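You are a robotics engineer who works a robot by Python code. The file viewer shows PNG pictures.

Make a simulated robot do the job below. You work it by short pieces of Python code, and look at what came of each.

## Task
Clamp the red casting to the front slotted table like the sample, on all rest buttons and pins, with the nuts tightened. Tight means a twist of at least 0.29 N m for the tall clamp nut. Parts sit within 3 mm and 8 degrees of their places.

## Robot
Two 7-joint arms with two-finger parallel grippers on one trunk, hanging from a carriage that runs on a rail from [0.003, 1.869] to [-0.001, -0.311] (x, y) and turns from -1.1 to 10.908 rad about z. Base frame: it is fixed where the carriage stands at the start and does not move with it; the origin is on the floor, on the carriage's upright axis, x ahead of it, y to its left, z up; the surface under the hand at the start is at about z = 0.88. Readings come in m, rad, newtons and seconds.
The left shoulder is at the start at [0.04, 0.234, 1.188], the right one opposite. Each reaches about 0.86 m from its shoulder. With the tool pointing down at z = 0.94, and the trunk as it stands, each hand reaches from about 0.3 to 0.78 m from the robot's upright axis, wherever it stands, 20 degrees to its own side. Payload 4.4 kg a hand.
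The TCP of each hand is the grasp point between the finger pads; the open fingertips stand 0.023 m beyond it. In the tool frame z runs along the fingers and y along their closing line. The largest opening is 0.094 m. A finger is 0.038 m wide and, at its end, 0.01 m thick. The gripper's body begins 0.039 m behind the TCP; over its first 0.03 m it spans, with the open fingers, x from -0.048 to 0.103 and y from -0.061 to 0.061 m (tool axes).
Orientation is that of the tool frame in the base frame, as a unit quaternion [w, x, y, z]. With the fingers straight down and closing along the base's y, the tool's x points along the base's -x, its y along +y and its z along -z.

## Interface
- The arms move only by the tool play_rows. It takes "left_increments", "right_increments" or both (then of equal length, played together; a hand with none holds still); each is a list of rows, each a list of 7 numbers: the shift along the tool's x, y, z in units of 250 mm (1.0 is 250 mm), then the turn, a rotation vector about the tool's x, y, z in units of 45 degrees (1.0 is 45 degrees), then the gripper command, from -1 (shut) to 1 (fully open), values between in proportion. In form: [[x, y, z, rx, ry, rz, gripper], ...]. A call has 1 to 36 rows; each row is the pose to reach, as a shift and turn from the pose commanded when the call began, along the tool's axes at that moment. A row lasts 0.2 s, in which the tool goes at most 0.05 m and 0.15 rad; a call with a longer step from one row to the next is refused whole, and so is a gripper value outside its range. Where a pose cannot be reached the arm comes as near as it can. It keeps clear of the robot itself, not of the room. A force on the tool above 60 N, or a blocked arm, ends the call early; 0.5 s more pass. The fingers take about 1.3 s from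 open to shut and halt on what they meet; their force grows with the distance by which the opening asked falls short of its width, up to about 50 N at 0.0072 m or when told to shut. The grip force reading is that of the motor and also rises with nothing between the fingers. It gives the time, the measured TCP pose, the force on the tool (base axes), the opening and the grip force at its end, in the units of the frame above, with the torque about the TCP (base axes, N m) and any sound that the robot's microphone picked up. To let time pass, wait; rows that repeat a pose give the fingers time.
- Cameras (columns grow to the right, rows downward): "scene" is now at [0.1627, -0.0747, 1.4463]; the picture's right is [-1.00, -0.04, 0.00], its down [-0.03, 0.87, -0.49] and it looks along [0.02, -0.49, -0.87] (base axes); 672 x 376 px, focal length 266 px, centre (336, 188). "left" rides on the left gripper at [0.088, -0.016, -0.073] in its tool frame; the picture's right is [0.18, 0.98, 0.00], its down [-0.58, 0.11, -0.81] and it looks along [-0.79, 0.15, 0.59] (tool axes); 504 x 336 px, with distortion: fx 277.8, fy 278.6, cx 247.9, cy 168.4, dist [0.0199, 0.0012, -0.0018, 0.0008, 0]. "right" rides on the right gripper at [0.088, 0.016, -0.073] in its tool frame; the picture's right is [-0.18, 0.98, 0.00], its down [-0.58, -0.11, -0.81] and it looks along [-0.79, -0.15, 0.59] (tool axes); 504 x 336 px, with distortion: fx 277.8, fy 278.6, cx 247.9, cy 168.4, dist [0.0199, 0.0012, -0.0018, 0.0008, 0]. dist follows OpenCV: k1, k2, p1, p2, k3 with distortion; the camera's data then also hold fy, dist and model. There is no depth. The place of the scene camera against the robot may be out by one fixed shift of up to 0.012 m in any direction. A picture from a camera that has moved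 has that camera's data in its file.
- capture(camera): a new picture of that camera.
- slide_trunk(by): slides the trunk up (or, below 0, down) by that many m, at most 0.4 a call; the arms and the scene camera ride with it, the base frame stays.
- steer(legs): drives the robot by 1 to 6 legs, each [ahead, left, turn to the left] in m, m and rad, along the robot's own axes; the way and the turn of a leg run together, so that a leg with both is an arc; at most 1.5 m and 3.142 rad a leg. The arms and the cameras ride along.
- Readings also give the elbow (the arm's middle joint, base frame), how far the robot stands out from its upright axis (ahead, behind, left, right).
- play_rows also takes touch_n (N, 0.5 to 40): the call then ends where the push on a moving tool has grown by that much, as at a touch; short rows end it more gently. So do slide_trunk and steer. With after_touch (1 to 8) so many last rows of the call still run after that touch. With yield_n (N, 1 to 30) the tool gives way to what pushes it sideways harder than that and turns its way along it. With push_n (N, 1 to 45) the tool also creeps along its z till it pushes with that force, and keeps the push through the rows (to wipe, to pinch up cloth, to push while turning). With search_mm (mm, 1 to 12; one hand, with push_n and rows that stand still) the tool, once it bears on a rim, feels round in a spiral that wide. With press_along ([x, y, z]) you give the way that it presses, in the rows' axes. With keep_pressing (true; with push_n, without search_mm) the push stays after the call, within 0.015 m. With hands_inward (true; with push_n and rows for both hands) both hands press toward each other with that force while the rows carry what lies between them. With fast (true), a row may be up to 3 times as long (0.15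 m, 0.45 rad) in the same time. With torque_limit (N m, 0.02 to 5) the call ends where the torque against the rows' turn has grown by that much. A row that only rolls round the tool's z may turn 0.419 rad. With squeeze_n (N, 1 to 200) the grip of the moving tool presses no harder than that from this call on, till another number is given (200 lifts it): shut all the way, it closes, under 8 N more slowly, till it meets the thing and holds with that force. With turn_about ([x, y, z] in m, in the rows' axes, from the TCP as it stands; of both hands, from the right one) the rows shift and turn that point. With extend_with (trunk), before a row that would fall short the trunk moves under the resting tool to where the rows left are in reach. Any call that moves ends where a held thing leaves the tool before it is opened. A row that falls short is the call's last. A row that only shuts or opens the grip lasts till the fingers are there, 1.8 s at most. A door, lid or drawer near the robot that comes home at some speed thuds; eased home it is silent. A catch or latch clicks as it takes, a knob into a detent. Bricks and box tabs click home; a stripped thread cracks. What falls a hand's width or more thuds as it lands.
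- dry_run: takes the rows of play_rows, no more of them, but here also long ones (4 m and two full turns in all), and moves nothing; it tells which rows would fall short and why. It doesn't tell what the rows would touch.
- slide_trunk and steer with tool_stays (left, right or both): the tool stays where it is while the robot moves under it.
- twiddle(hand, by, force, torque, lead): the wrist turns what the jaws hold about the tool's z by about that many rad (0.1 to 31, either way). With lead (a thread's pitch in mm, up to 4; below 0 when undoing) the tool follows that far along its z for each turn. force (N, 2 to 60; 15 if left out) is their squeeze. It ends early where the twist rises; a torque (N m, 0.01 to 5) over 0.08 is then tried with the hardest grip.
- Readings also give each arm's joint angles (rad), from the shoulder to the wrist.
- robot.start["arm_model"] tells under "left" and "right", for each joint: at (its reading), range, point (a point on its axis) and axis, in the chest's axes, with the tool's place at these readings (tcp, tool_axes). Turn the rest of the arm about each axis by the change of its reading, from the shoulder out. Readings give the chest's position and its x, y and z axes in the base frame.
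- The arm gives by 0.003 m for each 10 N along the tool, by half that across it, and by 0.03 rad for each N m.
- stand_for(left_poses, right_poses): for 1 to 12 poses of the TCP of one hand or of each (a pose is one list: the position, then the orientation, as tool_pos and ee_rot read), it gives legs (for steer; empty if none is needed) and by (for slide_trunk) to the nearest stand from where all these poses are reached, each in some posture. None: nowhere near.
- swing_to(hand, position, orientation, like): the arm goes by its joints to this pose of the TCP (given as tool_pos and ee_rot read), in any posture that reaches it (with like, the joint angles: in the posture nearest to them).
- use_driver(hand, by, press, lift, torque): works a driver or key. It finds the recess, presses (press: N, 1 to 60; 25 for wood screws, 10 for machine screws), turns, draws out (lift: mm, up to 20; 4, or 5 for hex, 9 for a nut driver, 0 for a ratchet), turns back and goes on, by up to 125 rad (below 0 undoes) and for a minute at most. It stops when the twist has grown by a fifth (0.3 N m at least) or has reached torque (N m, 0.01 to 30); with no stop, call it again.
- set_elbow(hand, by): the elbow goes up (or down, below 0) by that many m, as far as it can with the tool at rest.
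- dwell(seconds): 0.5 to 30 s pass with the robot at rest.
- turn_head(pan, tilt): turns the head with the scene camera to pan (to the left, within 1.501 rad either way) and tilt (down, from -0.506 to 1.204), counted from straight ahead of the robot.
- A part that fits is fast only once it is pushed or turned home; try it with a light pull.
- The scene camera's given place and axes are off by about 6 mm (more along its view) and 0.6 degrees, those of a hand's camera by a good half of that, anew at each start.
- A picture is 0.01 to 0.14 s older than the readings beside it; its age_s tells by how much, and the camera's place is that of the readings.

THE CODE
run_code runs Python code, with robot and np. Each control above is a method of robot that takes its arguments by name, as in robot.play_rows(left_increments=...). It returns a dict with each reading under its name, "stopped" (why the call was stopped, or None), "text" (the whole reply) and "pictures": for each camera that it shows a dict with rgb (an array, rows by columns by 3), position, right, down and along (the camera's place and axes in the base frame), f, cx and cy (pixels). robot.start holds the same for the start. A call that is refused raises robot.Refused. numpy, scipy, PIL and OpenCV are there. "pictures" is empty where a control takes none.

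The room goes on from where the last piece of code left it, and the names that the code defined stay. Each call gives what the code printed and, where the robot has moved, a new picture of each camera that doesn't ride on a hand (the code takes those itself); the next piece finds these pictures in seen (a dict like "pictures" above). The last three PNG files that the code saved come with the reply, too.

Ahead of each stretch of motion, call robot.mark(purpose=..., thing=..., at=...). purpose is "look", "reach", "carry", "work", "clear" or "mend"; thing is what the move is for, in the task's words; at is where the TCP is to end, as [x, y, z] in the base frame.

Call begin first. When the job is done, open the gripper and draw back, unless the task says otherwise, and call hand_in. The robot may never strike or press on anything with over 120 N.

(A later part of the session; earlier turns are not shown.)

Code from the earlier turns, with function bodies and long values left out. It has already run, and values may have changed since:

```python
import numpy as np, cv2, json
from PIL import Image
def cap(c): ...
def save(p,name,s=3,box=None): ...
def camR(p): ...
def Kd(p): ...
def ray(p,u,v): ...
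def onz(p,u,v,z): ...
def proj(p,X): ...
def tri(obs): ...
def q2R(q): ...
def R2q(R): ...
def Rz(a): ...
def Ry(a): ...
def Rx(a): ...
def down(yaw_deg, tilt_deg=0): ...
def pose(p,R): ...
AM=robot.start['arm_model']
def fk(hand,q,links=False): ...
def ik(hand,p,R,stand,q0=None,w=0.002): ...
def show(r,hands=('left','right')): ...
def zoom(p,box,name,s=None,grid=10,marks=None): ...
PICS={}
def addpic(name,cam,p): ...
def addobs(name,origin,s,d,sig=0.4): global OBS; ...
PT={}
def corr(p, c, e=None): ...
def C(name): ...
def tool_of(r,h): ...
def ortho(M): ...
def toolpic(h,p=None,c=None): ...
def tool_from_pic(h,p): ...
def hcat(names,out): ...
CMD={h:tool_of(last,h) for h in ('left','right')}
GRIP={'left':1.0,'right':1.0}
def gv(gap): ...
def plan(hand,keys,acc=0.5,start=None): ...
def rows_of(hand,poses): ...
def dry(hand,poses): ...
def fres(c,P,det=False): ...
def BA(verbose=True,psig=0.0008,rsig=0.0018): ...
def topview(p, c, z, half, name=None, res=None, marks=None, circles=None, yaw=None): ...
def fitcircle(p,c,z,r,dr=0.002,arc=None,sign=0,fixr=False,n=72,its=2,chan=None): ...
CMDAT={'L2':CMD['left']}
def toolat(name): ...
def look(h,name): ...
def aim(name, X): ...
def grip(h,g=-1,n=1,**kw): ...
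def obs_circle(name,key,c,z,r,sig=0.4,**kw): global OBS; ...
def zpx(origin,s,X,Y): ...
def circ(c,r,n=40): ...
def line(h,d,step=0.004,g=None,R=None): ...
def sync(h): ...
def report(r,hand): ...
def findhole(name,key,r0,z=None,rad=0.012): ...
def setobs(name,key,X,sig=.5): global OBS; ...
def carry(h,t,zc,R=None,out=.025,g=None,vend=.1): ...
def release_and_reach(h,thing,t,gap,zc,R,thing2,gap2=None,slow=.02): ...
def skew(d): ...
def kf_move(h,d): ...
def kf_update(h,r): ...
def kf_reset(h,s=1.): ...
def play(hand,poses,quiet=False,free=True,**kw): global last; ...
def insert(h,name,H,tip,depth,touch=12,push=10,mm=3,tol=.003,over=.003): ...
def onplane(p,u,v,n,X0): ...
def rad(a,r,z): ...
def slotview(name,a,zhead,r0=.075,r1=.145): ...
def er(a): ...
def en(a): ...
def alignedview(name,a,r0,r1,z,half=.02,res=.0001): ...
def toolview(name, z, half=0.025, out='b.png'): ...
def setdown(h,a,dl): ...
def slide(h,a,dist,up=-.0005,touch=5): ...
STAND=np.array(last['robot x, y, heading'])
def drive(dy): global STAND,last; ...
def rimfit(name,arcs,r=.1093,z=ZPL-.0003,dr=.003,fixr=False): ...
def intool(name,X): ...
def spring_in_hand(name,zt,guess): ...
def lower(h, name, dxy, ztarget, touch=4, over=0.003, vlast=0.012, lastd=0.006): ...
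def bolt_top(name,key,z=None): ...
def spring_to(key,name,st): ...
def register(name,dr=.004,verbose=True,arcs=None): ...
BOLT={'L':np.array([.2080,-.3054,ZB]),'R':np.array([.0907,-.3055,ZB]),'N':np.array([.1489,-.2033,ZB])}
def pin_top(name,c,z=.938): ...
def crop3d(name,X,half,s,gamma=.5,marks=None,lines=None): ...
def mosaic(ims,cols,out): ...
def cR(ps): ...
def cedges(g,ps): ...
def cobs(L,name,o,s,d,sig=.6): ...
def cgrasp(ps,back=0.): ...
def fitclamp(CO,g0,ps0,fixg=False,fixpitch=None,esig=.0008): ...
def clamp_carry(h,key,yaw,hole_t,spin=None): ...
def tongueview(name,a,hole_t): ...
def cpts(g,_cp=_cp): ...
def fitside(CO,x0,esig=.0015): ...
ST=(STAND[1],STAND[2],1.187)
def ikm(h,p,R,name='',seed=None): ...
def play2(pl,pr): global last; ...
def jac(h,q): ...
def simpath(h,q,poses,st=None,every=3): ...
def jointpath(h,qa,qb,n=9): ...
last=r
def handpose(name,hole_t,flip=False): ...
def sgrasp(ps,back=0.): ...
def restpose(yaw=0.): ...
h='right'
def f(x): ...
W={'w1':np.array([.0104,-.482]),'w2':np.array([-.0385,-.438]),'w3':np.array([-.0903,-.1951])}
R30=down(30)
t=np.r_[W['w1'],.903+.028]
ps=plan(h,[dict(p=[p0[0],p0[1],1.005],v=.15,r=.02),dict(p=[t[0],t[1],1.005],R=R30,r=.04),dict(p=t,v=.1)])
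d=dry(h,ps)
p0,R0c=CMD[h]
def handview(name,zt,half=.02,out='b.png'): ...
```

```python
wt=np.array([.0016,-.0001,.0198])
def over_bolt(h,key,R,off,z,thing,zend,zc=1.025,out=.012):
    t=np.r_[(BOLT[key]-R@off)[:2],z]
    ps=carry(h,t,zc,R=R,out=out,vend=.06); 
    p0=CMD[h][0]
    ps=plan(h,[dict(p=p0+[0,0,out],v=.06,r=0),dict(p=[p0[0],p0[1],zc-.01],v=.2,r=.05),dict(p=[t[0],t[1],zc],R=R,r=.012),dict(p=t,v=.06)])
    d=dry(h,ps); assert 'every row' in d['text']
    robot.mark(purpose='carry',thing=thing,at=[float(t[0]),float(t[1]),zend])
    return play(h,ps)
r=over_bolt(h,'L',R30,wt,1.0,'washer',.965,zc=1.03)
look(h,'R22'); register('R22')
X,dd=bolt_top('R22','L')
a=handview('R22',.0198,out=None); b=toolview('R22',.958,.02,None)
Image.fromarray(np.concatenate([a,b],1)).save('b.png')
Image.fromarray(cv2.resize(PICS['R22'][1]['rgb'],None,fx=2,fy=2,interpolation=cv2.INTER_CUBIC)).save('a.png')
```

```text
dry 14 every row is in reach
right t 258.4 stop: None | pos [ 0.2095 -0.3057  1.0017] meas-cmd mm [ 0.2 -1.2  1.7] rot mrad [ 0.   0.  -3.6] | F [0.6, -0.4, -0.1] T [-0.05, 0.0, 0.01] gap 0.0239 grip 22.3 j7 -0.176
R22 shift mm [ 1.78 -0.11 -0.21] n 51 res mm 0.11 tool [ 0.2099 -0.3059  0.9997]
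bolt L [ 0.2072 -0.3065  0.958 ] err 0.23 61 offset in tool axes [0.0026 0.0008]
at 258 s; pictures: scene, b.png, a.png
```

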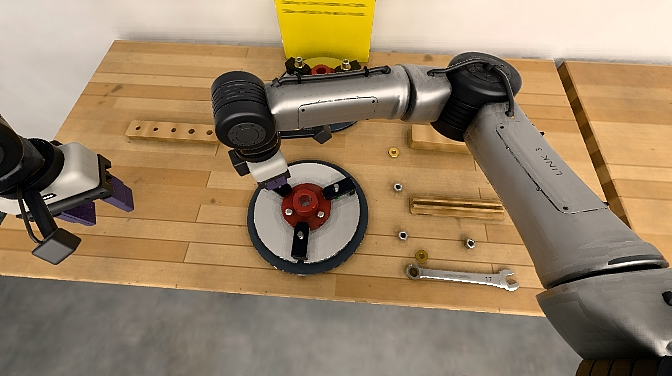

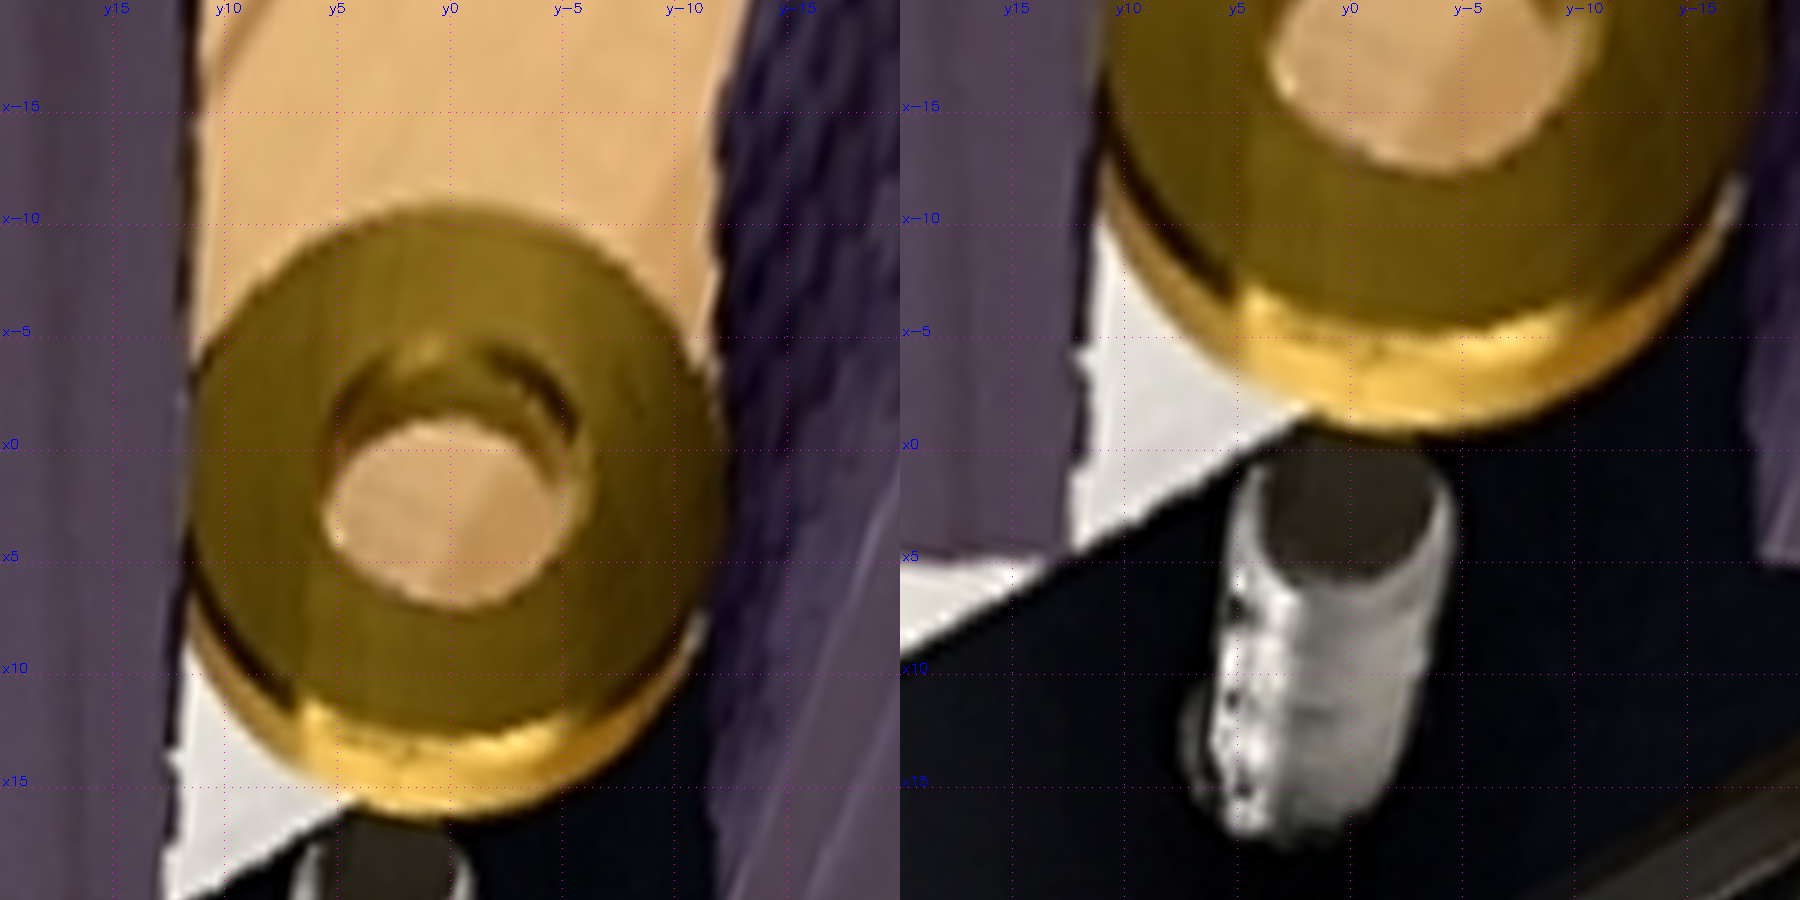

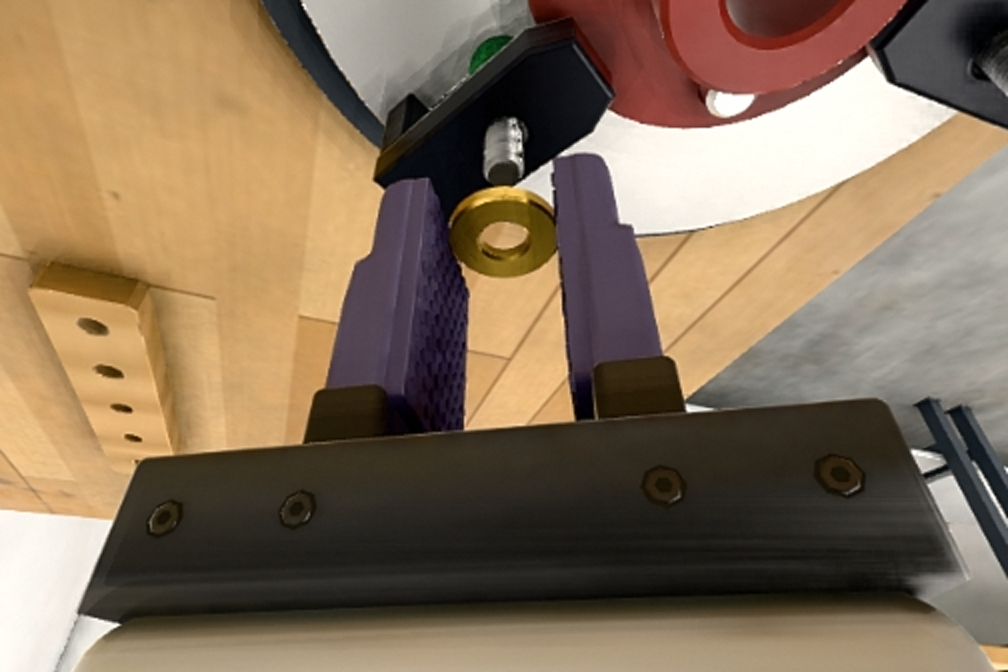

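```python
def down_bolt(h,name,dxy,zend,touch=5,ztop=.981,over=.002,slow=.012):
    tp,tR=toolat(name); c=CMDAT[name][0]+tR@np.r_[dxy,0]; c[2]=CMDAT[name][0][2]; Z=lambda z:c+[0,0,z-tp[2]]
    ks=[dict(p=Z(tp[2]-.008),v=.025,r=.003),dict(p=Z(ztop+.003),v=.025,r=0),dict(p=Z(ztop-.003),v=slow,r=0),dict(p=Z(zend+.002),v=.025,r=0),dict(p=Z(zend-over),v=slow)]
    r=play(h,plan(h,ks),touch_n=touch,free=False); z=tool_of(r,h)[0][2]; print('z',z,'want',zend); return z-zend
e=down_bolt(h,'R22',(.0005,.0003),.9645)
look(h,'R23'); register('R23')
Image.fromarray(crop3d('R23',toolat('R23')[0]-[0,0,.02],90,6,gamma=.7)).save('a.png')
```

```text
right t 261.1 stop: stopped in row 10 (right hand): the force on the tool changed by as much as was asked; the commanded pose now lies on the row's line, as far along as the tool got | pos [ 0.2091 -0.3045  0.9652] meas-cmd mm [0.2 0.8 0. ] rot mrad [-3.5 -2.8  0.8] | F [0.3, 0.3, 0.0] T [0.0, -0.02, 0.01] gap 0.0239 grip 22.2 j7 -0.185
z 0.9652 want 0.9645
R23 shift mm [ 0.69 -1.3  -1.05] n 59 res mm 0.1 tool [ 0.2097 -0.3055  0.9649]
at 261 s; pictures: scene, a.png
```

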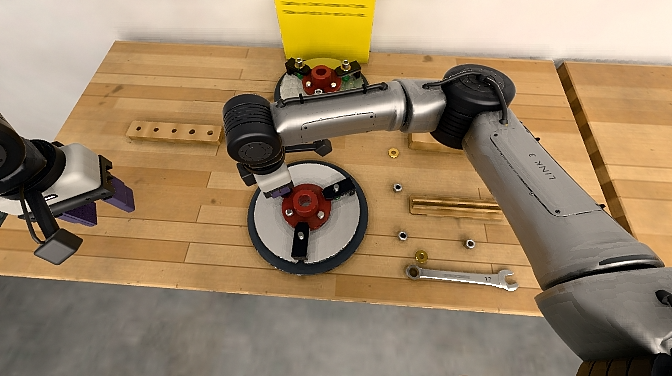

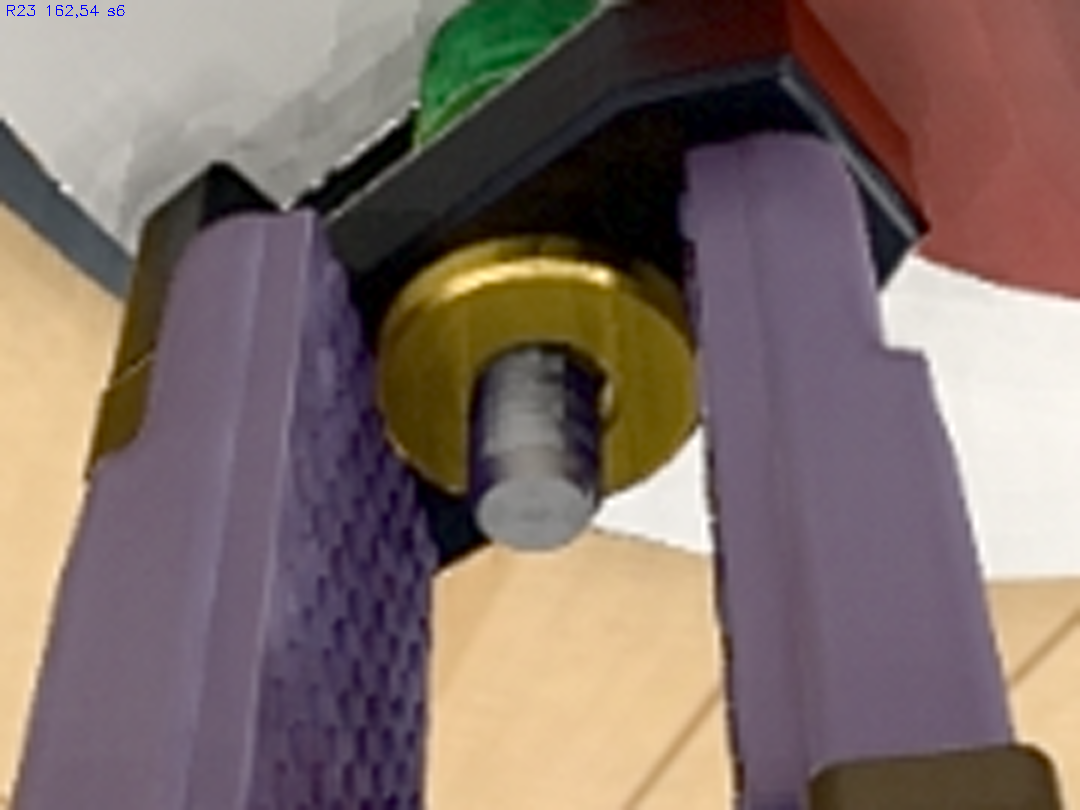

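```python
def to_next(h,thing,thing2,t,R,gap,gap2,zc,zg,vend=.1):
    p0=CMD[h][0]
    ks=lambda:[dict(p=[p0[0],p0[1],zc],v=.15,r=.02),dict(p=[t[0],t[1],zc],R=R,g=gv(gap2),r=.04),dict(p=t,v=vend)]
    d=dry(h,plan(h,ks())); assert 'every row' in d['text']
    robot.mark(purpose='clear',thing=thing,at=[float(p0[0]),float(p0[1]),zc])
    if abs(GRIP[h]-gv(gap))>1e-6: grip(h,gv(gap),quiet=True,free=False)
    robot.mark(purpose='reach',thing=thing2,at=[float(t[0]),float(t[1]),zg])
    return play(h,plan(h,ks()))
r=to_next(h,'washer','washer',np.r_[W['w2'],.931],R30,.04,.04,1.01,.903)
look(h,'R24'); print(toolat('R24')[0])
a=toolview('R24',.883,.03,None); b=toolview('R24',.883,.06,None)
Image.fromarray(np.concatenate([a,b],1)).save('b.png')
```

```text
dry 13 every row is in reach
right t 264.8 stop: None | pos [-0.0394 -0.4382  0.9311] meas-cmd mm [-0.9 -0.2  0.1] rot mrad [0.  0.  2.2] | F [-0.1, 0.4, 0.6] T [-0.01, 0.03, 0.01] gap 0.0397 grip 0.1 j7 -0.693
[-0.0385 -0.4395  0.9313]
at 265 s; pictures: scene, b.png
```

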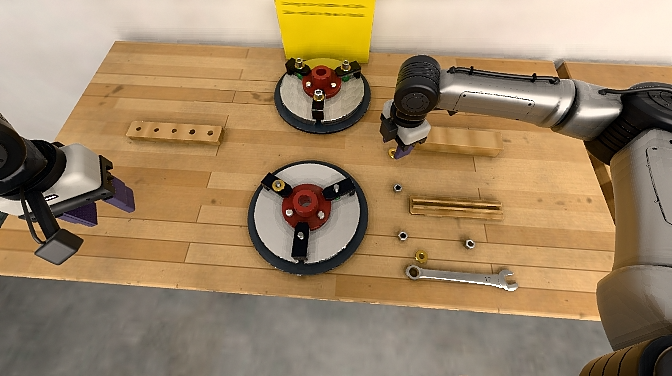

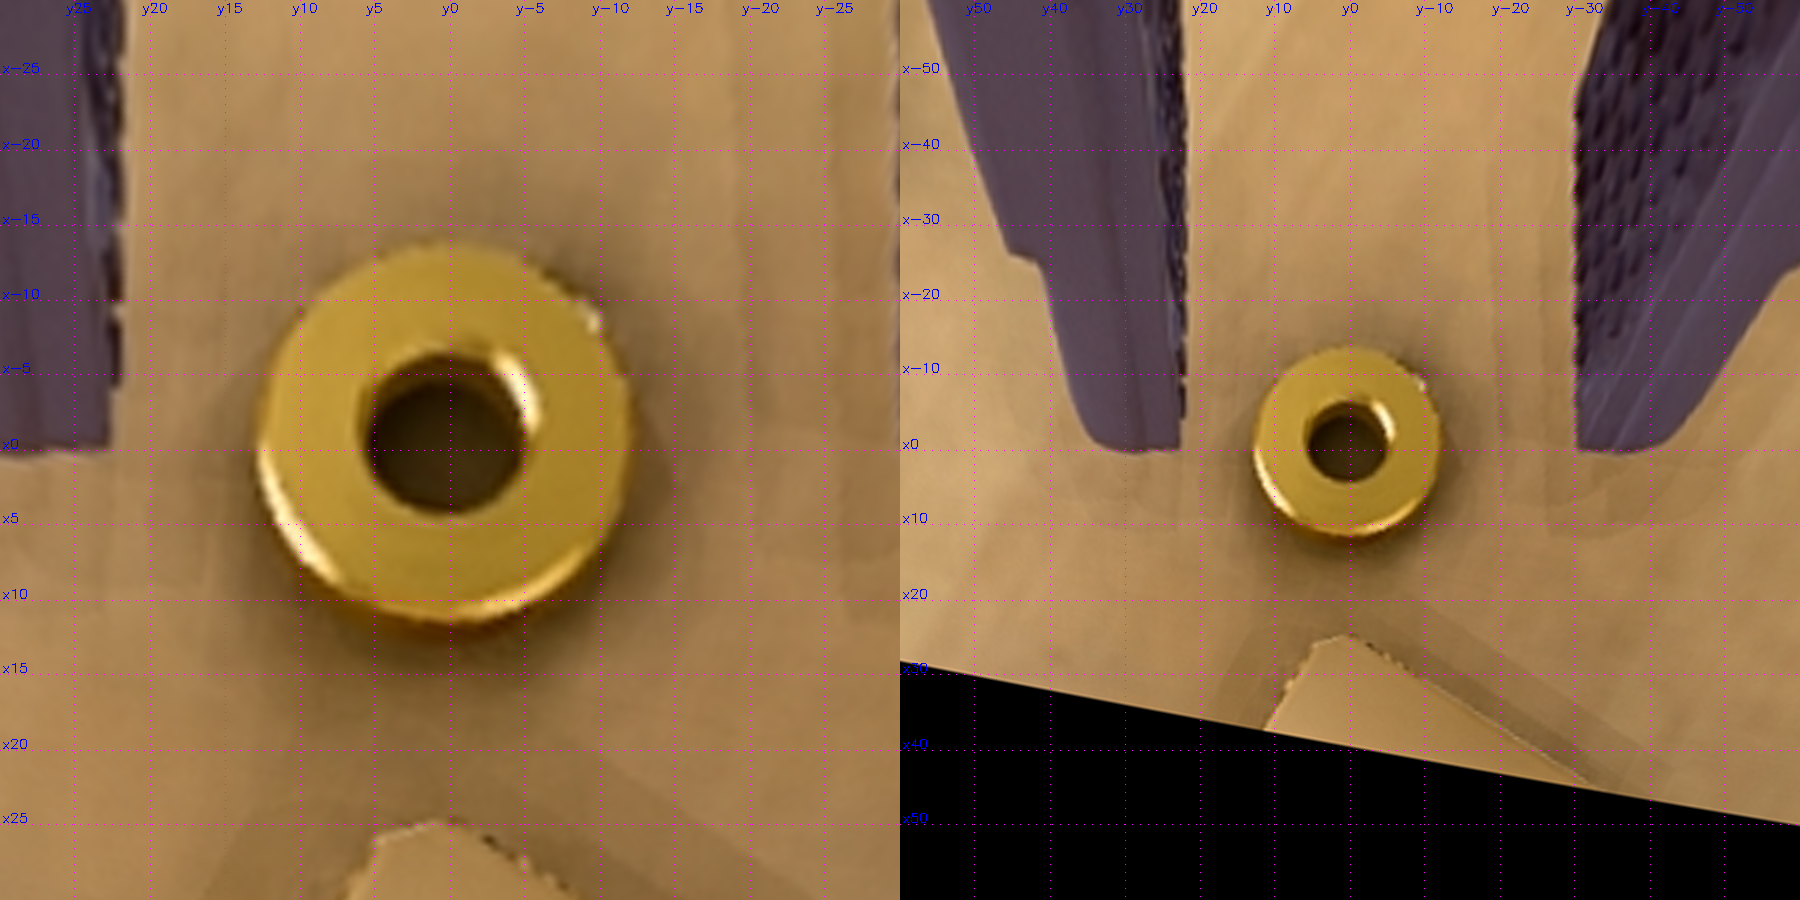

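```python
e=lower(h,'R24',(-.0008,.0003),.903,touch=3,over=.002)
assert abs(e)<.002
p0,R0c=CMD[h]
r=play(h,[(p0-[0,0,.0003],R0c,-1)],free=False,squeeze_n=25)
look(h,'R25'); print(toolat('R25')[0],CMD[h][0])
handview('R25',.0198)
```

```text
right t 267.1 stop: stopped in row 8 (right hand): the force on the tool changed by as much as was asked; the commanded pose now lies on the row's line, as far along as the tool got | pos [-0.0373 -0.4373  0.9028] meas-cmd mm [1.2 0.2 0. ] rot mrad [-0.5  1.9  0.1] | F [0.6, -0.3, 1.0] T [-0.01, -0.04, 0.01] gap 0.0397 grip 0.1 j7 -0.691
z 0.9028 want 0.903
right t 268.6 stop: None | pos [-0.0373 -0.4376  0.9029] meas-cmd mm [ 1.2 -0.1  0.4] rot mrad [ 0. -0.  2.] | F [0.5, -0.5, 4.2] T [-0.03, -0.02, 0.01] gap 0.024 grip 24.1 j7 -0.693
[-0.039  -0.4367  0.9021] [-0.0385 -0.4375  0.9025]
at 269 s; pictures: scene, b.png
```

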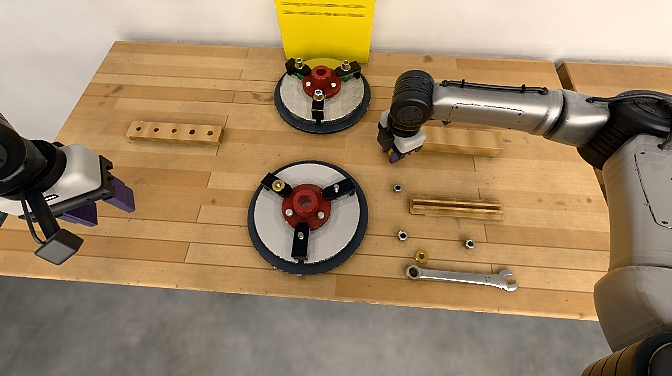

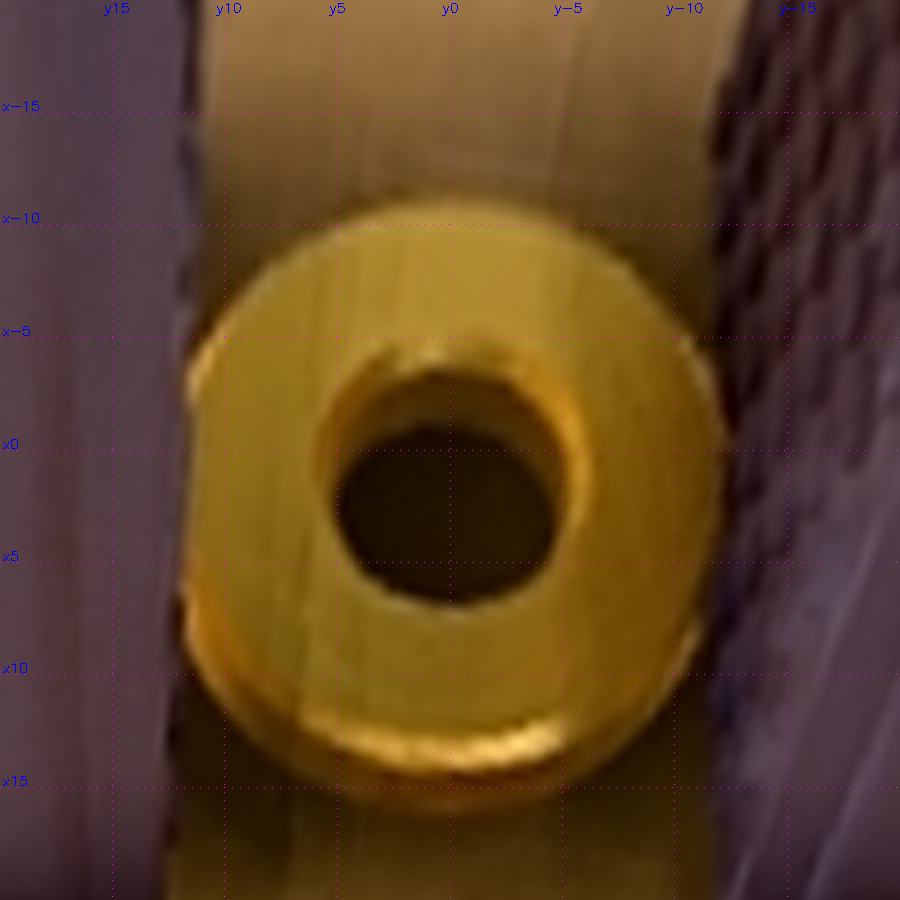

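```python
r=over_bolt(h,'R',R30,wt,1.001,'washer',.965,zc=1.028)
look(h,'R26'); register('R26')
a=handview('R26',.0198,out=None); b=toolview('R26',.958,.02,None)
Image.fromarray(np.concatenate([a,b],1)).save('b.png')
```

```text
dry 12 every row is in reach
right t 271.5 stop: None | pos [ 0.0923 -0.3031  1.0008] meas-cmd mm [ 0.3  1.5 -0.2] rot mrad [-1.4 -2.4 -1.6] | F [0.4, 0.6, -0.8] T [0.03, 0.01, 0.0] gap 0.024 grip 24.2 j7 -0.15
R26 shift mm [-0.54 -0.88  0.83] n 116 res mm 0.14 tool [ 0.0924 -0.3047  1.0001]
at 271 s; pictures: scene, b.png
```

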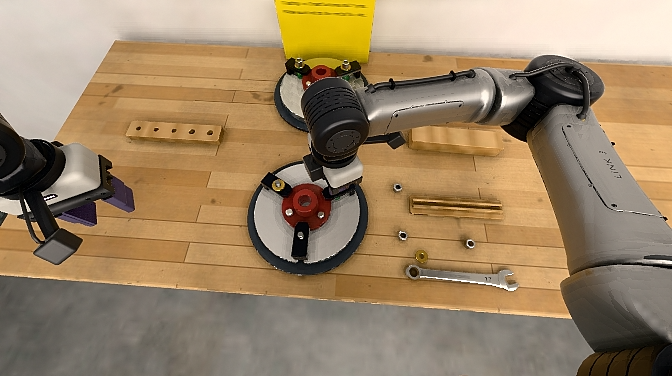

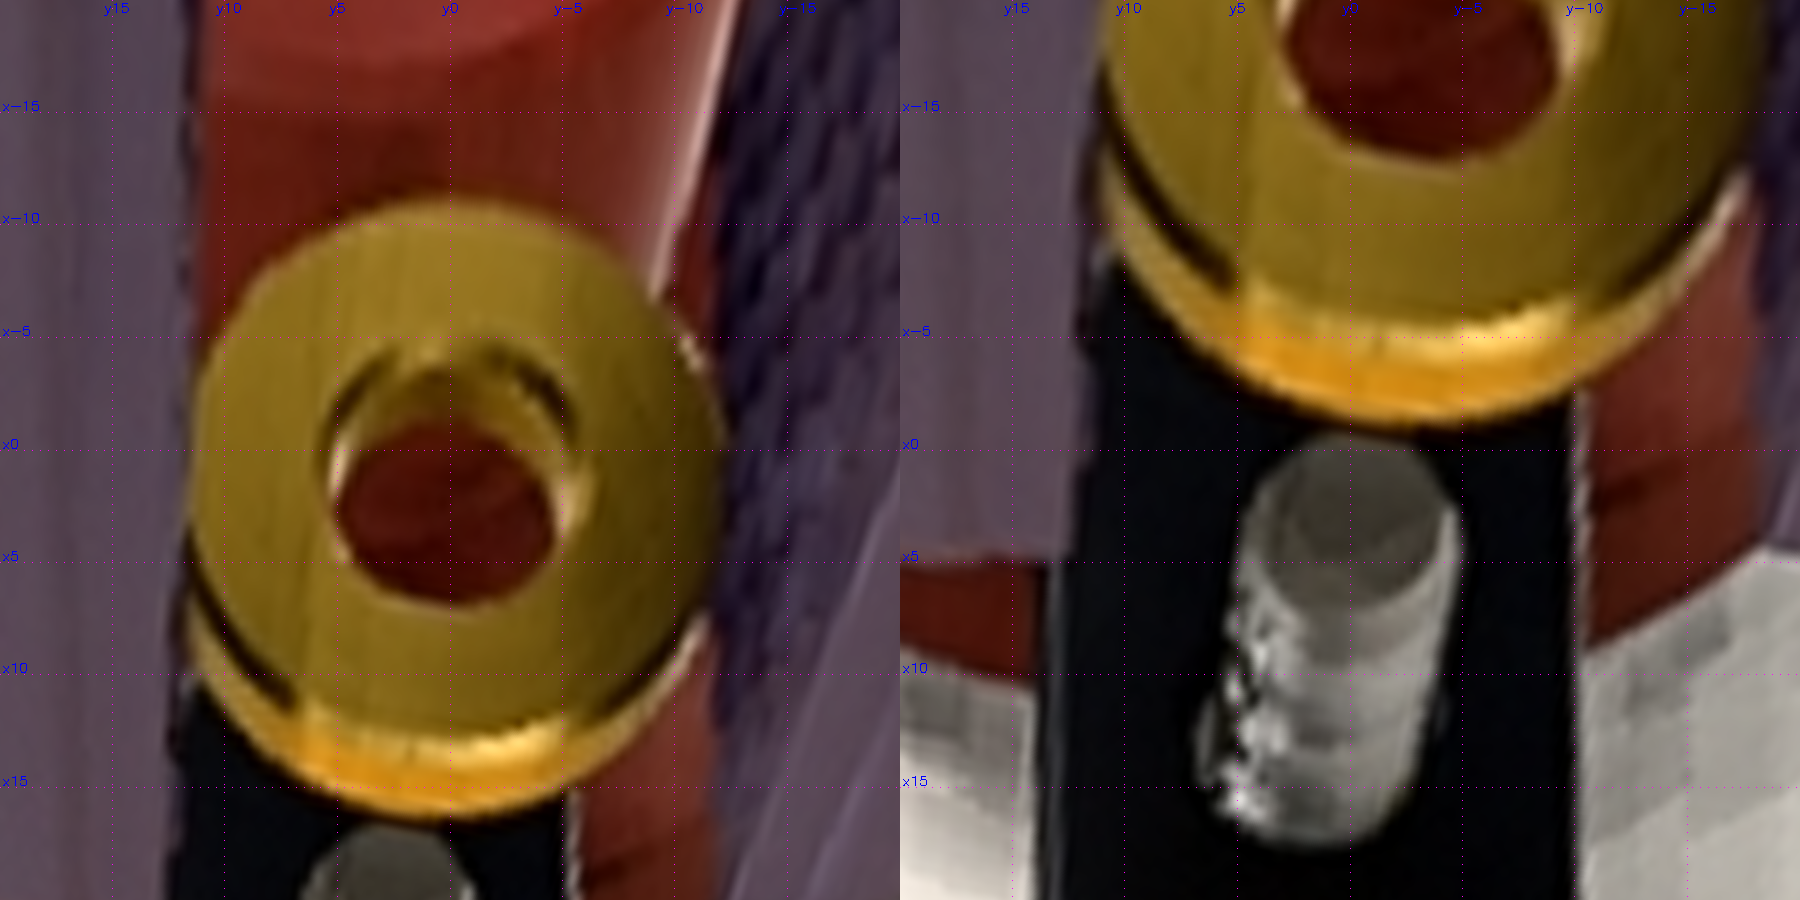

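```python
e=down_bolt(h,'R26',(.0014,0),.9645)
look(h,'R27'); register('R27')
a=handview('R27',.0198,out=None); b=toolview('R27',.958,.02,None)
Image.fromarray(np.concatenate([a,b],1)).save('b.png')
```

```text
right t 274.2 stop: stopped in row 10 (right hand): the force on the tool changed by as much as was asked; the commanded pose now lies on the row's line, as far along as the tool got | pos [ 0.0907 -0.3042  0.9651] meas-cmd mm [-0.3  0.2  0. ] rot mrad [0.3 0.3 2.4] | F [-0.1, 0.4, 0.5] T [-0.02, 0.02, -0.01] gap 0.024 grip 24.3 j7 -0.168
z 0.9651 want 0.9645
R27 shift mm [ 0.74 -0.22  0.93] n 108 res mm 0.1 tool [ 0.0912 -0.3055  0.9655]
at 274 s; pictures: scene, b.png
```

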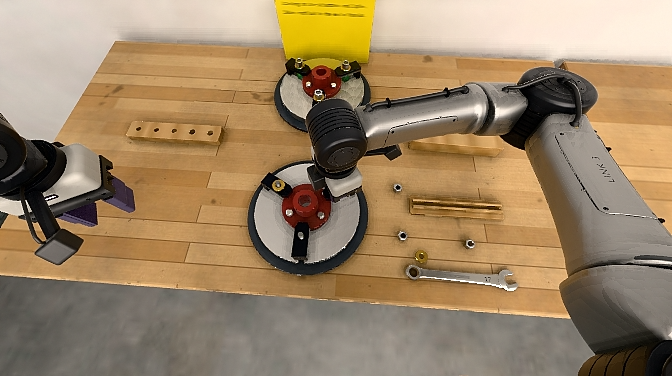

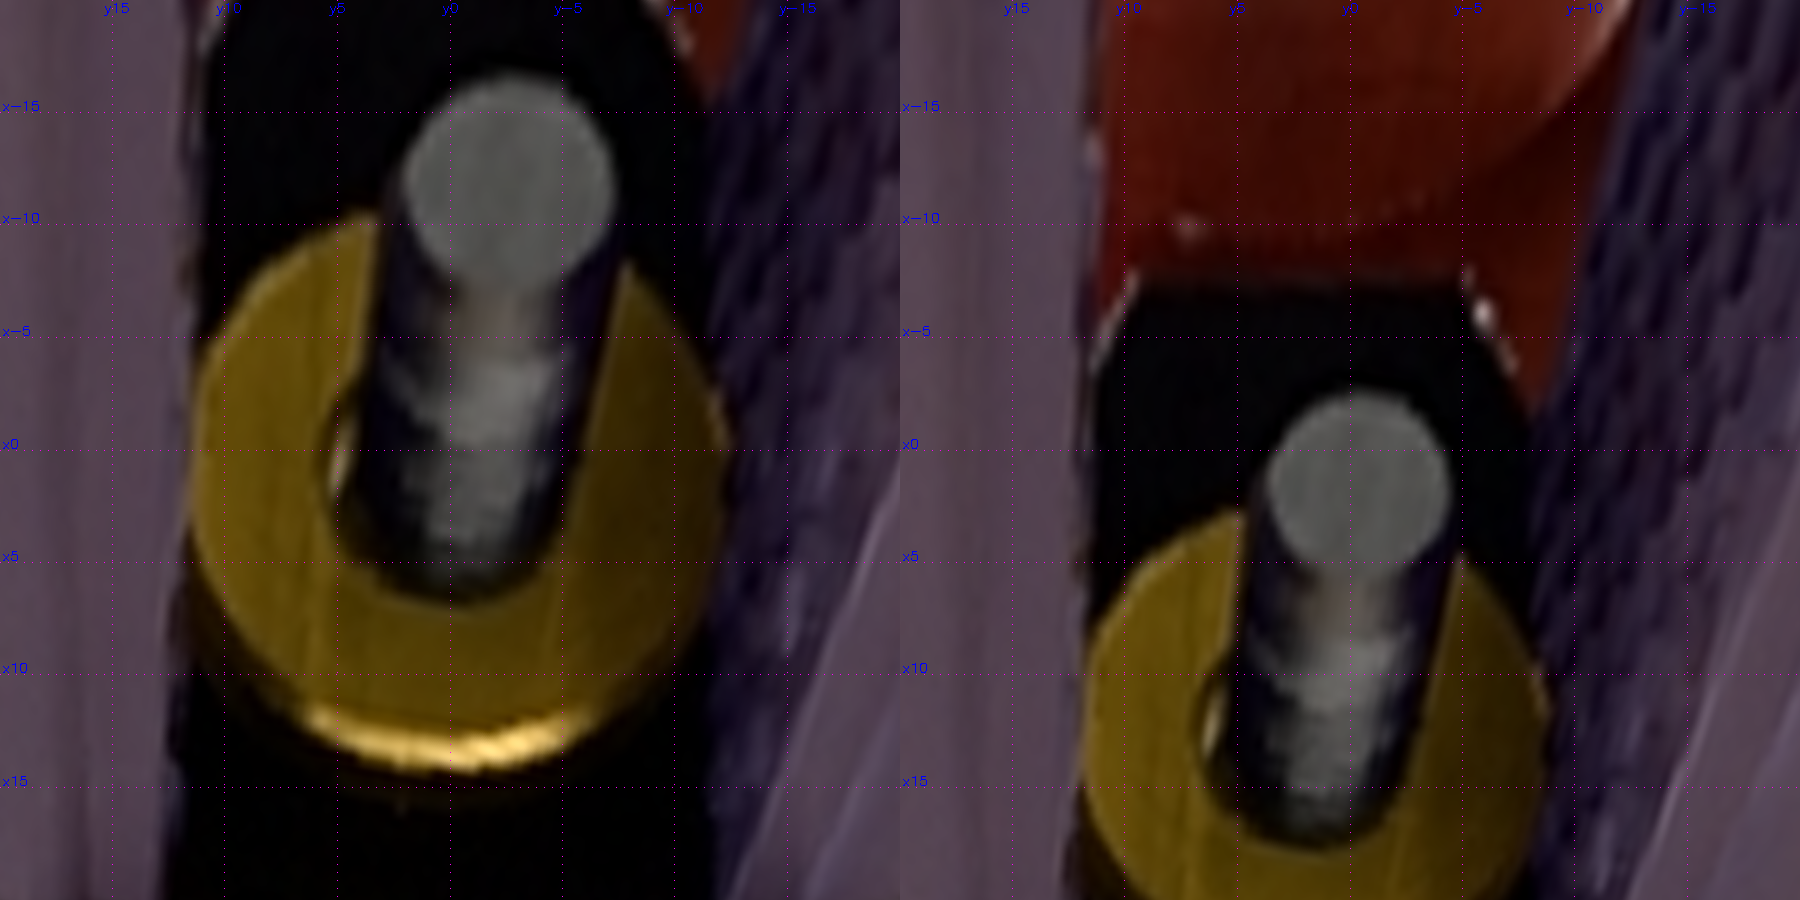

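```python
addpic('S10','scene',seen['scene']) if True else None
p=C('S10'); 
topview(p,(-.10,-.23),.884,.12,'a.png',circles=[(*W['w3'],.0125),(-.0508,-.2319,.01),(-.1853,-.2243,.01),(-.0432,-.3402,.01)])
print(ST,STAND,last['right_joint angles'])
for y0 in (.123,.16,.183,.21):
  for nm,xy in (('w3',W['w3']),('n1',(-.0432,-.3402)),('n2',(-.0508,-.2319)),('n3',(-.1853,-.2243))):
    for yaw in (30,-60):
        ps=plan(h,[dict(p=[CMD[h][0][0],CMD[h][0][1],1.01]),dict(p=[*xy,1.01],R=down(yaw)),dict(p=[*xy,.903])])
        import io,contextlib
        with contextlib.redirect_stdout(io.StringIO()) as s_: q=simpath(h,last['right_joint angles'],ps,st=(y0,ST[1],ST[2]))
        print(y0,nm,yaw,s_.getvalue().strip().split('\n')[-1])
print(np.array(AM['right']['range']))
```

```text
(np.float64(0.1229), np.float64(-1.088), 1.187) [-0.0009  0.1229 -1.088 ] [1.299, 0.651, -1.428, 2.117, 1.372, -1.662, -0.168]
0.123 w3 30    q [ 0.26  0.83 -0.67  2.5   0.89 -1.96 -0.47] elbow [-0.378 -0.225  0.935] err 0.05
0.123 w3 -60    q [ 0.26  0.83 -0.67  2.51  0.9  -1.96  1.11] elbow [-0.38  -0.226  0.936] err 0.0457
0.123 n1 30    q [ 1.14  1.04 -1.46  2.22  1.24 -1.49 -0.43] elbow [-0.368 -0.34   1.1  ] err 0.0
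0.123 n1 -60    q [ 1.1   1.03 -1.41  2.22  1.23 -1.52  1.13] elbow [-0.369 -0.337  1.093] err 0.0
0.123 n2 30    q [ 0.74  0.95 -1.14  2.51  1.07 -1.76 -0.2 ] elbow [-0.366 -0.307  1.019] err 0.0
0.123 n2 -60    q [ 0.57  0.89 -0.94  2.51  1.04 -1.88  1.3 ] elbow [-0.363 -0.284  0.983] err 0.0
0.123 n3 30    q [-0.17  1.33 -0.32  2.51  1.04 -1.49 -0.63] elbow [-0.503 -0.2    1.085] err 0.0419
0.123 n3 -60    q [-0.17  1.33 -0.31  2.51  1.04 -1.49  0.94] elbow [-0.503 -0.2    1.084] err 0.0422
0.16 w3 30    q [ 0.34  0.93 -0.69  2.5   1.   -1.89 -0.45] elbow [-0.398 -0.209  0.969] err 0.0211
0.16 w3 -60    q [ 0.31  0.92 -0.66  2.51  0.99 -1.91  1.11] elbow [-0.397 -0.204  0.964] err 0.0168
0.16 n1 30    q [ 1.16  1.03 -1.45  2.1   1.28 -1.48 -0.54] elbow [-0.366 -0.305  1.104] err 0.0
0.16 n1 -60    q [ 1.12  1.03 -1.4   2.1   1.27 -1.5   1.02] elbow [-0.367 -0.303  1.097] err 0.0
0.16 n2 30    q [ 1.1   1.04 -1.5   2.42  1.16 -1.53 -0.23] elbow [-0.37  -0.3    1.091] err 0.0
0.16 n2 -60    q [ 1.06  1.03 -1.45  2.42  1.16 -1.55  1.33] elbow [-0.371 -0.297  1.084] err 0.0
0.16 n3 30    q [-0.01  1.41 -0.44  2.5   1.12 -1.44 -0.62] elbow [-0.502 -0.179  1.114] err 0.015
0.16 n3 -60    q [-0.03  1.42 -0.42  2.51  1.11 -1.44  0.96] elbow [-0.503 -0.179  1.116] err 0.0102
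0.183 w3 30    q [ 0.75  1.13 -1.15  2.51  1.11 -1.63 -0.32] elbow [-0.415 -0.233  1.059] err 0.0
0.183 w3 -60    q [ 0.61  1.09 -0.98  2.51  1.09 -1.7   1.21] elbow [-0.415 -0.221  1.037] err 0.0
0.183 n1 30    q [ 1.17  1.03 -1.44  2.03  1.29 -1.47 -0.6 ] elbow [-0.363 -0.284  1.105] err 0.0
0.183 n1 -60    q [ 1.13  1.02 -1.39  2.03  1.28 -1.5   0.96] elbow [-0.363 -0.282  1.098] err 0.0
0.183 n2 30    q [ 1.12  1.05 -1.49  2.36  1.19 -1.51 -0.3 ] elbow [-0.373 -0.276  1.096] err 0.0
0.183 n2 -60    q [ 1.08  1.05 -1.44  2.36  1.19 -1.53  1.26] elbow [-0.374 -0.273  1.089] err 0.0
0.183 n3 30    q [ 0.81  1.5  -1.28  2.48  1.16 -1.33 -0.59] elbow [-0.496 -0.176  1.154] err 0.0
0.183 n3 -60    q [ 0.71  1.5  -1.17  2.48  1.16 -1.34  0.98] elbow [-0.497 -0.174  1.152] err 0.0
0.21 w3 30    q [ 1.09  1.18 -1.5   2.43  1.17 -1.47 -0.34] elbow [-0.413 -0.226  1.109] err 0.0
0.21 w3 -60    q [ 1.05  1.17 -1.45  2.43  1.17 -1.49  1.22] elbow [-0.414 -0.224  1.104] err 0.0
0.21 n1 30    q [ 1.19  1.01 -1.44  1.94  1.31 -1.47 -0.68] elbow [-0.358 -0.26   1.107] err 0.0
0.21 n1 -60    q [ 1.15  1.01 -1.38  1.94  1.3  -1.49  0.89] elbow [-0.358 -0.258  1.099] err 0.0
0.21 n2 30    q [ 1.13  1.06 -1.48  2.29  1.22 -1.49 -0.38] elbow [-0.375 -0.249  1.101] err 0.0
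0.21 n2 -60    q [ 1.09  1.06 -1.43  2.29  1.22 -1.52  1.18] elbow [-0.376 -0.246  1.094] err 0.0
0.21 n3 30    q [ 1.08  1.49 -1.52  2.4   1.21 -1.31 -0.65] elbow [-0.491 -0.156  1.159] err 0.0
0.21 n3 -60    q [ 1.05  1.49 -1.49  2.4   1.21 -1.32  0.92] elbow [-0.491 -0.156  1.158] err 0.0
[[-1.1519  2.9671]
 [-0.4014  2.5656]
 [-2.5656  2.5656]
 [ 0.0349  2.5133]
 [-2.8623  2.8623]
 [-2.0071  2.0071]
 [-3.002   3.002 ]]
at 274 s; pictures: a.png
```

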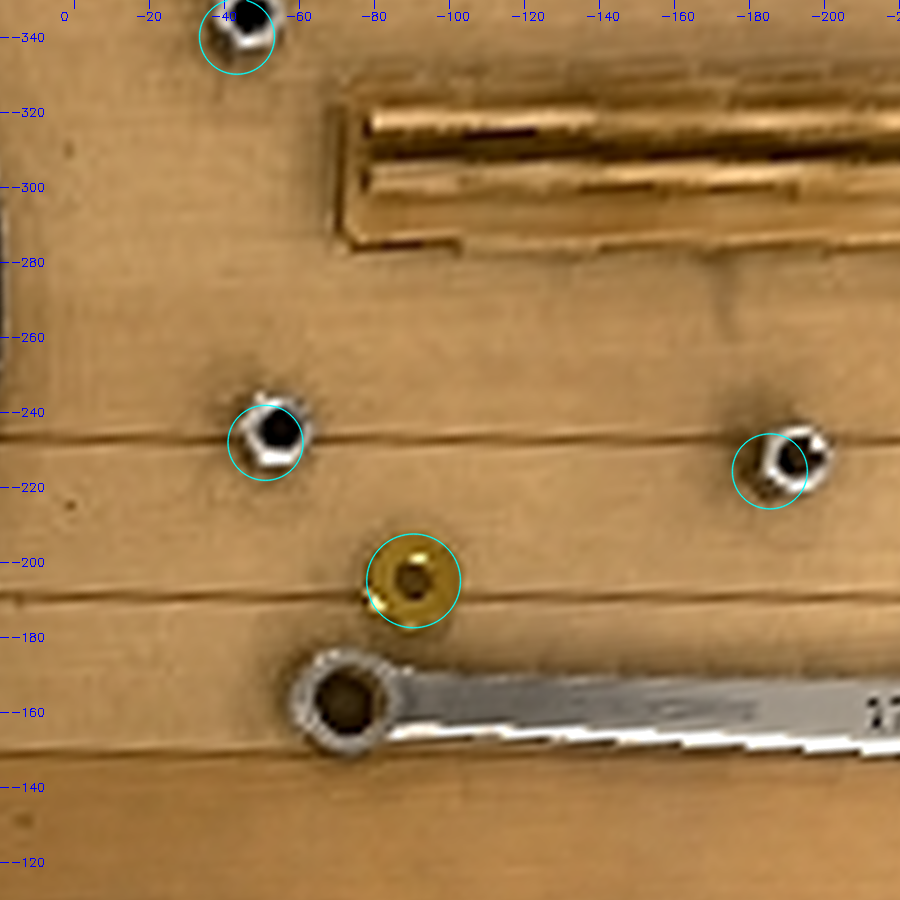

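```python
print({k:np.round(v,4) for k,v in PT.items()})
def foot(c,yaw,gap,th):
    R=down(yaw); pts=[]
    for s in(-1,1):
        for x in np.linspace(-.019,.019,20):
            for t in np.linspace(0,th,6): pts.append(c+(R@[x,s*t+s*gap/2,0])[:2])
    return np.array(pts)
res=[]
for yaw in range(40,130,5):
    for off in (0,.002,.004,.006,.008):
        c=W['w3']-(down(yaw)@[-off,0,0])[:2]; cl=[]
        for gap in (.034,.024):
            F=foot(c,yaw,gap,.011); F2=foot(c,yaw,gap,.014)
            cl.append([np.linalg.norm(F-[-.0727,-.163],axis=1).min()-.0145,(-.171-F[F[:,0]<-.08][:,1]).min(),np.linalg.norm(F2-[-.0508,-.2319],axis=1).min()-.0098])
        cl=np.min(cl,0); res.append((cl.min(),yaw,off,cl))
for r_ in sorted(res,key=lambda a:-a[0])[:10]: print(r_)
print([ (r_[1],r_[2],round(r_[0],4)) for r_ in res if r_[2]==.004])
```

```text
{'b1': array([ 0.5896, -0.4568,  0.9119]), 'b2': array([ 0.5448, -0.4565,  0.9119]), 'b3': array([ 0.5   , -0.4564,  0.9119]), 'p1': array([ 0.4555, -0.4561,  0.9348]), 'p2': array([ 0.4116, -0.456 ,  0.9337]), 'hL': array([ 0.1824, -0.2912,  0.9079]), 'hR': array([ 0.1167, -0.2912,  0.9078]), 'pL': array([ 0.1804, -0.2535,  0.9078]), 'pR': array([ 0.1187, -0.254 ,  0.9078]), 'hN': array([ 0.1498, -0.2339,  0.9079]), 'bore': array([ 0.5075, -0.3223,  0.9239]), 'cA': array([ 0.4766, -0.3388,  0.8958]), 'cB': array([ 0.5113, -0.2864,  0.8937]), 'j1': array([ 0.389 , -0.4024,  0.8814]), 'j2': array([ 0.3897, -0.3586,  0.8814]), 'j3': array([ 0.3895, -0.2743,  0.8814]), 'j4': array([ 0.3873, -0.2343,  0.8814]), 'j5': array([ 0.3892, -0.1899,  0.8814]), 'j6': array([ 0.3877, -0.1504,  0.8814]), 'sN': array([ 0.1499, -0.2087,  0.9078]), 'sL': array([ 0.2039, -0.3032,  0.9079]), 'sR': array([ 0.0956, -0.3031,  0.9078]), 'tb3': array([ 0.4701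, -0.6117,  0.9482]), 'snL': array([ 0.2083, -0.6454,  0.9601]), 'snR': array([ 0.0898, -0.6459,  0.9592]), 'snN': array([ 0.15  , -0.5462,  0.9572]), 'spL': array([ 0.1811, -0.5951,  0.934 ]), 'spR': array([ 0.1177, -0.5942,  0.9354]), 'sbore': array([ 0.1489, -0.611 ,  0.9588]), 'cfar': array([ 0.8029, -0.7843,  0.8814]), 'cfarR': array([-0.5093, -0.7853,  0.8814]), 'fing': array([0.0187, 0.001 , 0.0226]), 'fing2': array([-0.0289,  0.    ,  0.    ]), 'w1': array([ 0.0108, -0.4822,  0.884 ]), 'w2': array([-0.0376, -0.4376,  0.884 ]), 'w3': array([-0.0903, -0.1951,  0.884 ]), 'n1': array([-0.0432, -0.3402,  0.898 ]), 'n2': array([-0.0508, -0.2319,  0.898 ]), 'n3': array([-0.1853, -0.2243,  0.898 ]), 'sp3': array([ 0.3192, -0.3793,  0.9007]), 'sp2': array([ 0.3779, -0.3204,  0.9007]), 'sp1': array([ 0.4699, -0.1989,  0.9007]), 'c1': array([ 0.1999, -0.4541,  0.9   ]), 'c2': array([-0.3001, -0.5266,  0.9   ]), 'c3': array([-0.3677, -0.3799,  0.9   ])}
(np.float64(0.006227882647949656), 75, 0.008, array([0.0103, 0.0062, 0.0069]))
(np.float64(0.0051468731197518), 80, 0.006, array([0.0072, 0.0064, 0.0051]))
(np.float64(0.004687295361313551), 80, 0.008, array([0.0092, 0.0084, 0.0047]))
(np.float64(0.004609421759959148), 90, 0.006, array([0.0046, 0.0111, 0.0047]))
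(np.float64(0.004465734730142806), 80, 0.004, array([0.0052, 0.0045, 0.0059]))
(np.float64(0.004380584937091677), 85, 0.006, array([0.006 , 0.0087, 0.0044]))
(np.float64(0.004296030995371514), 75, 0.006, array([0.0083, 0.0043, 0.0069]))
(np.float64(0.004275596743928854), 95, 0.008, array([0.0049, 0.0142, 0.0043]))
(np.float64(0.004186817158236267), 70, 0.008, array([0.0115, 0.0042, 0.0089]))
(np.float64(0.004019529610418881), 85, 0.004, array([0.004 , 0.0067, 0.0056]))
[(40, 0.004, np.float64(-0.007)), (45, 0.004, np.float64(-0.0063)), (50, 0.004, np.float64(-0.0054)), (55, 0.004, np.float64(-0.0042)), (60, 0.004, np.float64(-0.0029)), (65, 0.004, np.float64(-0.0013)), (70, 0.004, np.float64(0.0004)), (75, 0.004, np.float64(0.0024)), (80, 0.004, np.float64(0.0045)), (85, 0.004, np.float64(0.004)), (90, 0.004, np.float64(0.0026)), (95, 0.004, np.float64(0.001)), (100, 0.004, np.float64(-0.0009)), (105, 0.004, np.float64(-0.003)), (110, 0.004, np.float64(-0.0053)), (115, 0.004, np.float64(-0.0077)), (120, 0.004, np.float64(-0.0093)), (125, 0.004, np.float64(-0.0095))]
at 274 s; pictures: none, as the robot has not moved
```

```python
p0=CMD[h][0]
robot.mark(purpose='clear',thing='washer',at=[float(p0[0]),float(p0[1]),1.0])
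grip(h,gv(.034),quiet=True,free=False)
r=play(h,plan(h,[dict(p=[p0[0],p0[1],1.0],v=.15)]))
R80=down(80); c=W['w3']-(R80@[-.006,0,0])[:2]
robot.mark(purpose='reach',thing='washer',at=[float(c[0]),float(c[1]),.903])
drive(.087); ST=(STAND[1],STAND[2],ST[2])
p0=CMD[h][0]
ps=plan(h,[dict(p=[c[0],c[1],1.0],R=R80,r=.04),dict(p=[c[0],c[1],.933],v=.1)])
d=dry(h,ps); q=simpath(h,last['right_joint angles'],ps); assert 'every row' in d['text']
r=play(h,ps)
look(h,'R28'); print(toolat('R28')[0])
a=toolview('R28',.883,.03,None); b=toolview('R28',.886,.06,None); b2=toolview('R28',.897,.06,'a.png')
Image.fromarray(np.concatenate([a,b],1)).save('b.png')
```

```text
right t 276.1 stop: None | pos [ 0.092  -0.3053  1.0013] meas-cmd mm [ 1.  -0.9  1.3] rot mrad [-2.2  1.7  0.4] | F [-0.3, -1.0, 0.7] T [0.01, 0.0, 0.02] gap 0.0341 grip 0.0 j7 -0.154
stand [ 0.0011  0.2094 -1.086 ] None 277.5
left t 277.5 stop: None | pos [ 0.4216 -0.1115  1.0798] meas-cmd mm [-1.5  1.4 -0.3] rot mrad [ 1.5 -1.3 -2.4] | F [-0.1, 0.4, -0.8] T [-0.01, -0.02, -0.01] gap 0.0426 grip 0.1 j7 1.112
right t 277.5 stop: None | pos [ 0.092  -0.218   0.9994] meas-cmd mm [-2.5  0.3 -1.4] rot mrad [2.4 0.6 0.4] | F [0.5, -0.2, 0.1] T [0.02, 0.01, 0.01] gap 0.0341 grip 0.1 j7 -0.155
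dry 12 every row is in reach
   q [ 1.34  0.78 -1.38  2.24  1.46 -1.69 -0.4 ] elbow [-0.27  -0.297  1.127] err 0.0
   q [ 1.32  1.03 -1.38  2.42  1.47 -1.65 -0.87] elbow [-0.359 -0.267  1.139] err 0.0
   q [ 1.26  1.2  -1.41  2.49  1.41 -1.58 -1.21] elbow [-0.414 -0.233  1.142] err 0.0
   q [ 1.17  1.2  -1.48  2.46  1.26 -1.51 -1.22] elbow [-0.416 -0.228  1.125] err 0.0
right t 280.4 stop: None | pos [-0.0929 -0.2002  0.934 ] meas-cmd mm [-1.6  0.8  1. ] rot mrad [ 0.   0.  -5.3] | F [-0.2, 0.2, 0.0] T [0.0, 0.02, -0.02] gap 0.0341 grip 0.0 j7 -1.215
[-0.0935 -0.2003  0.9334]
at 280 s; pictures: scene, a.png, b.png
```

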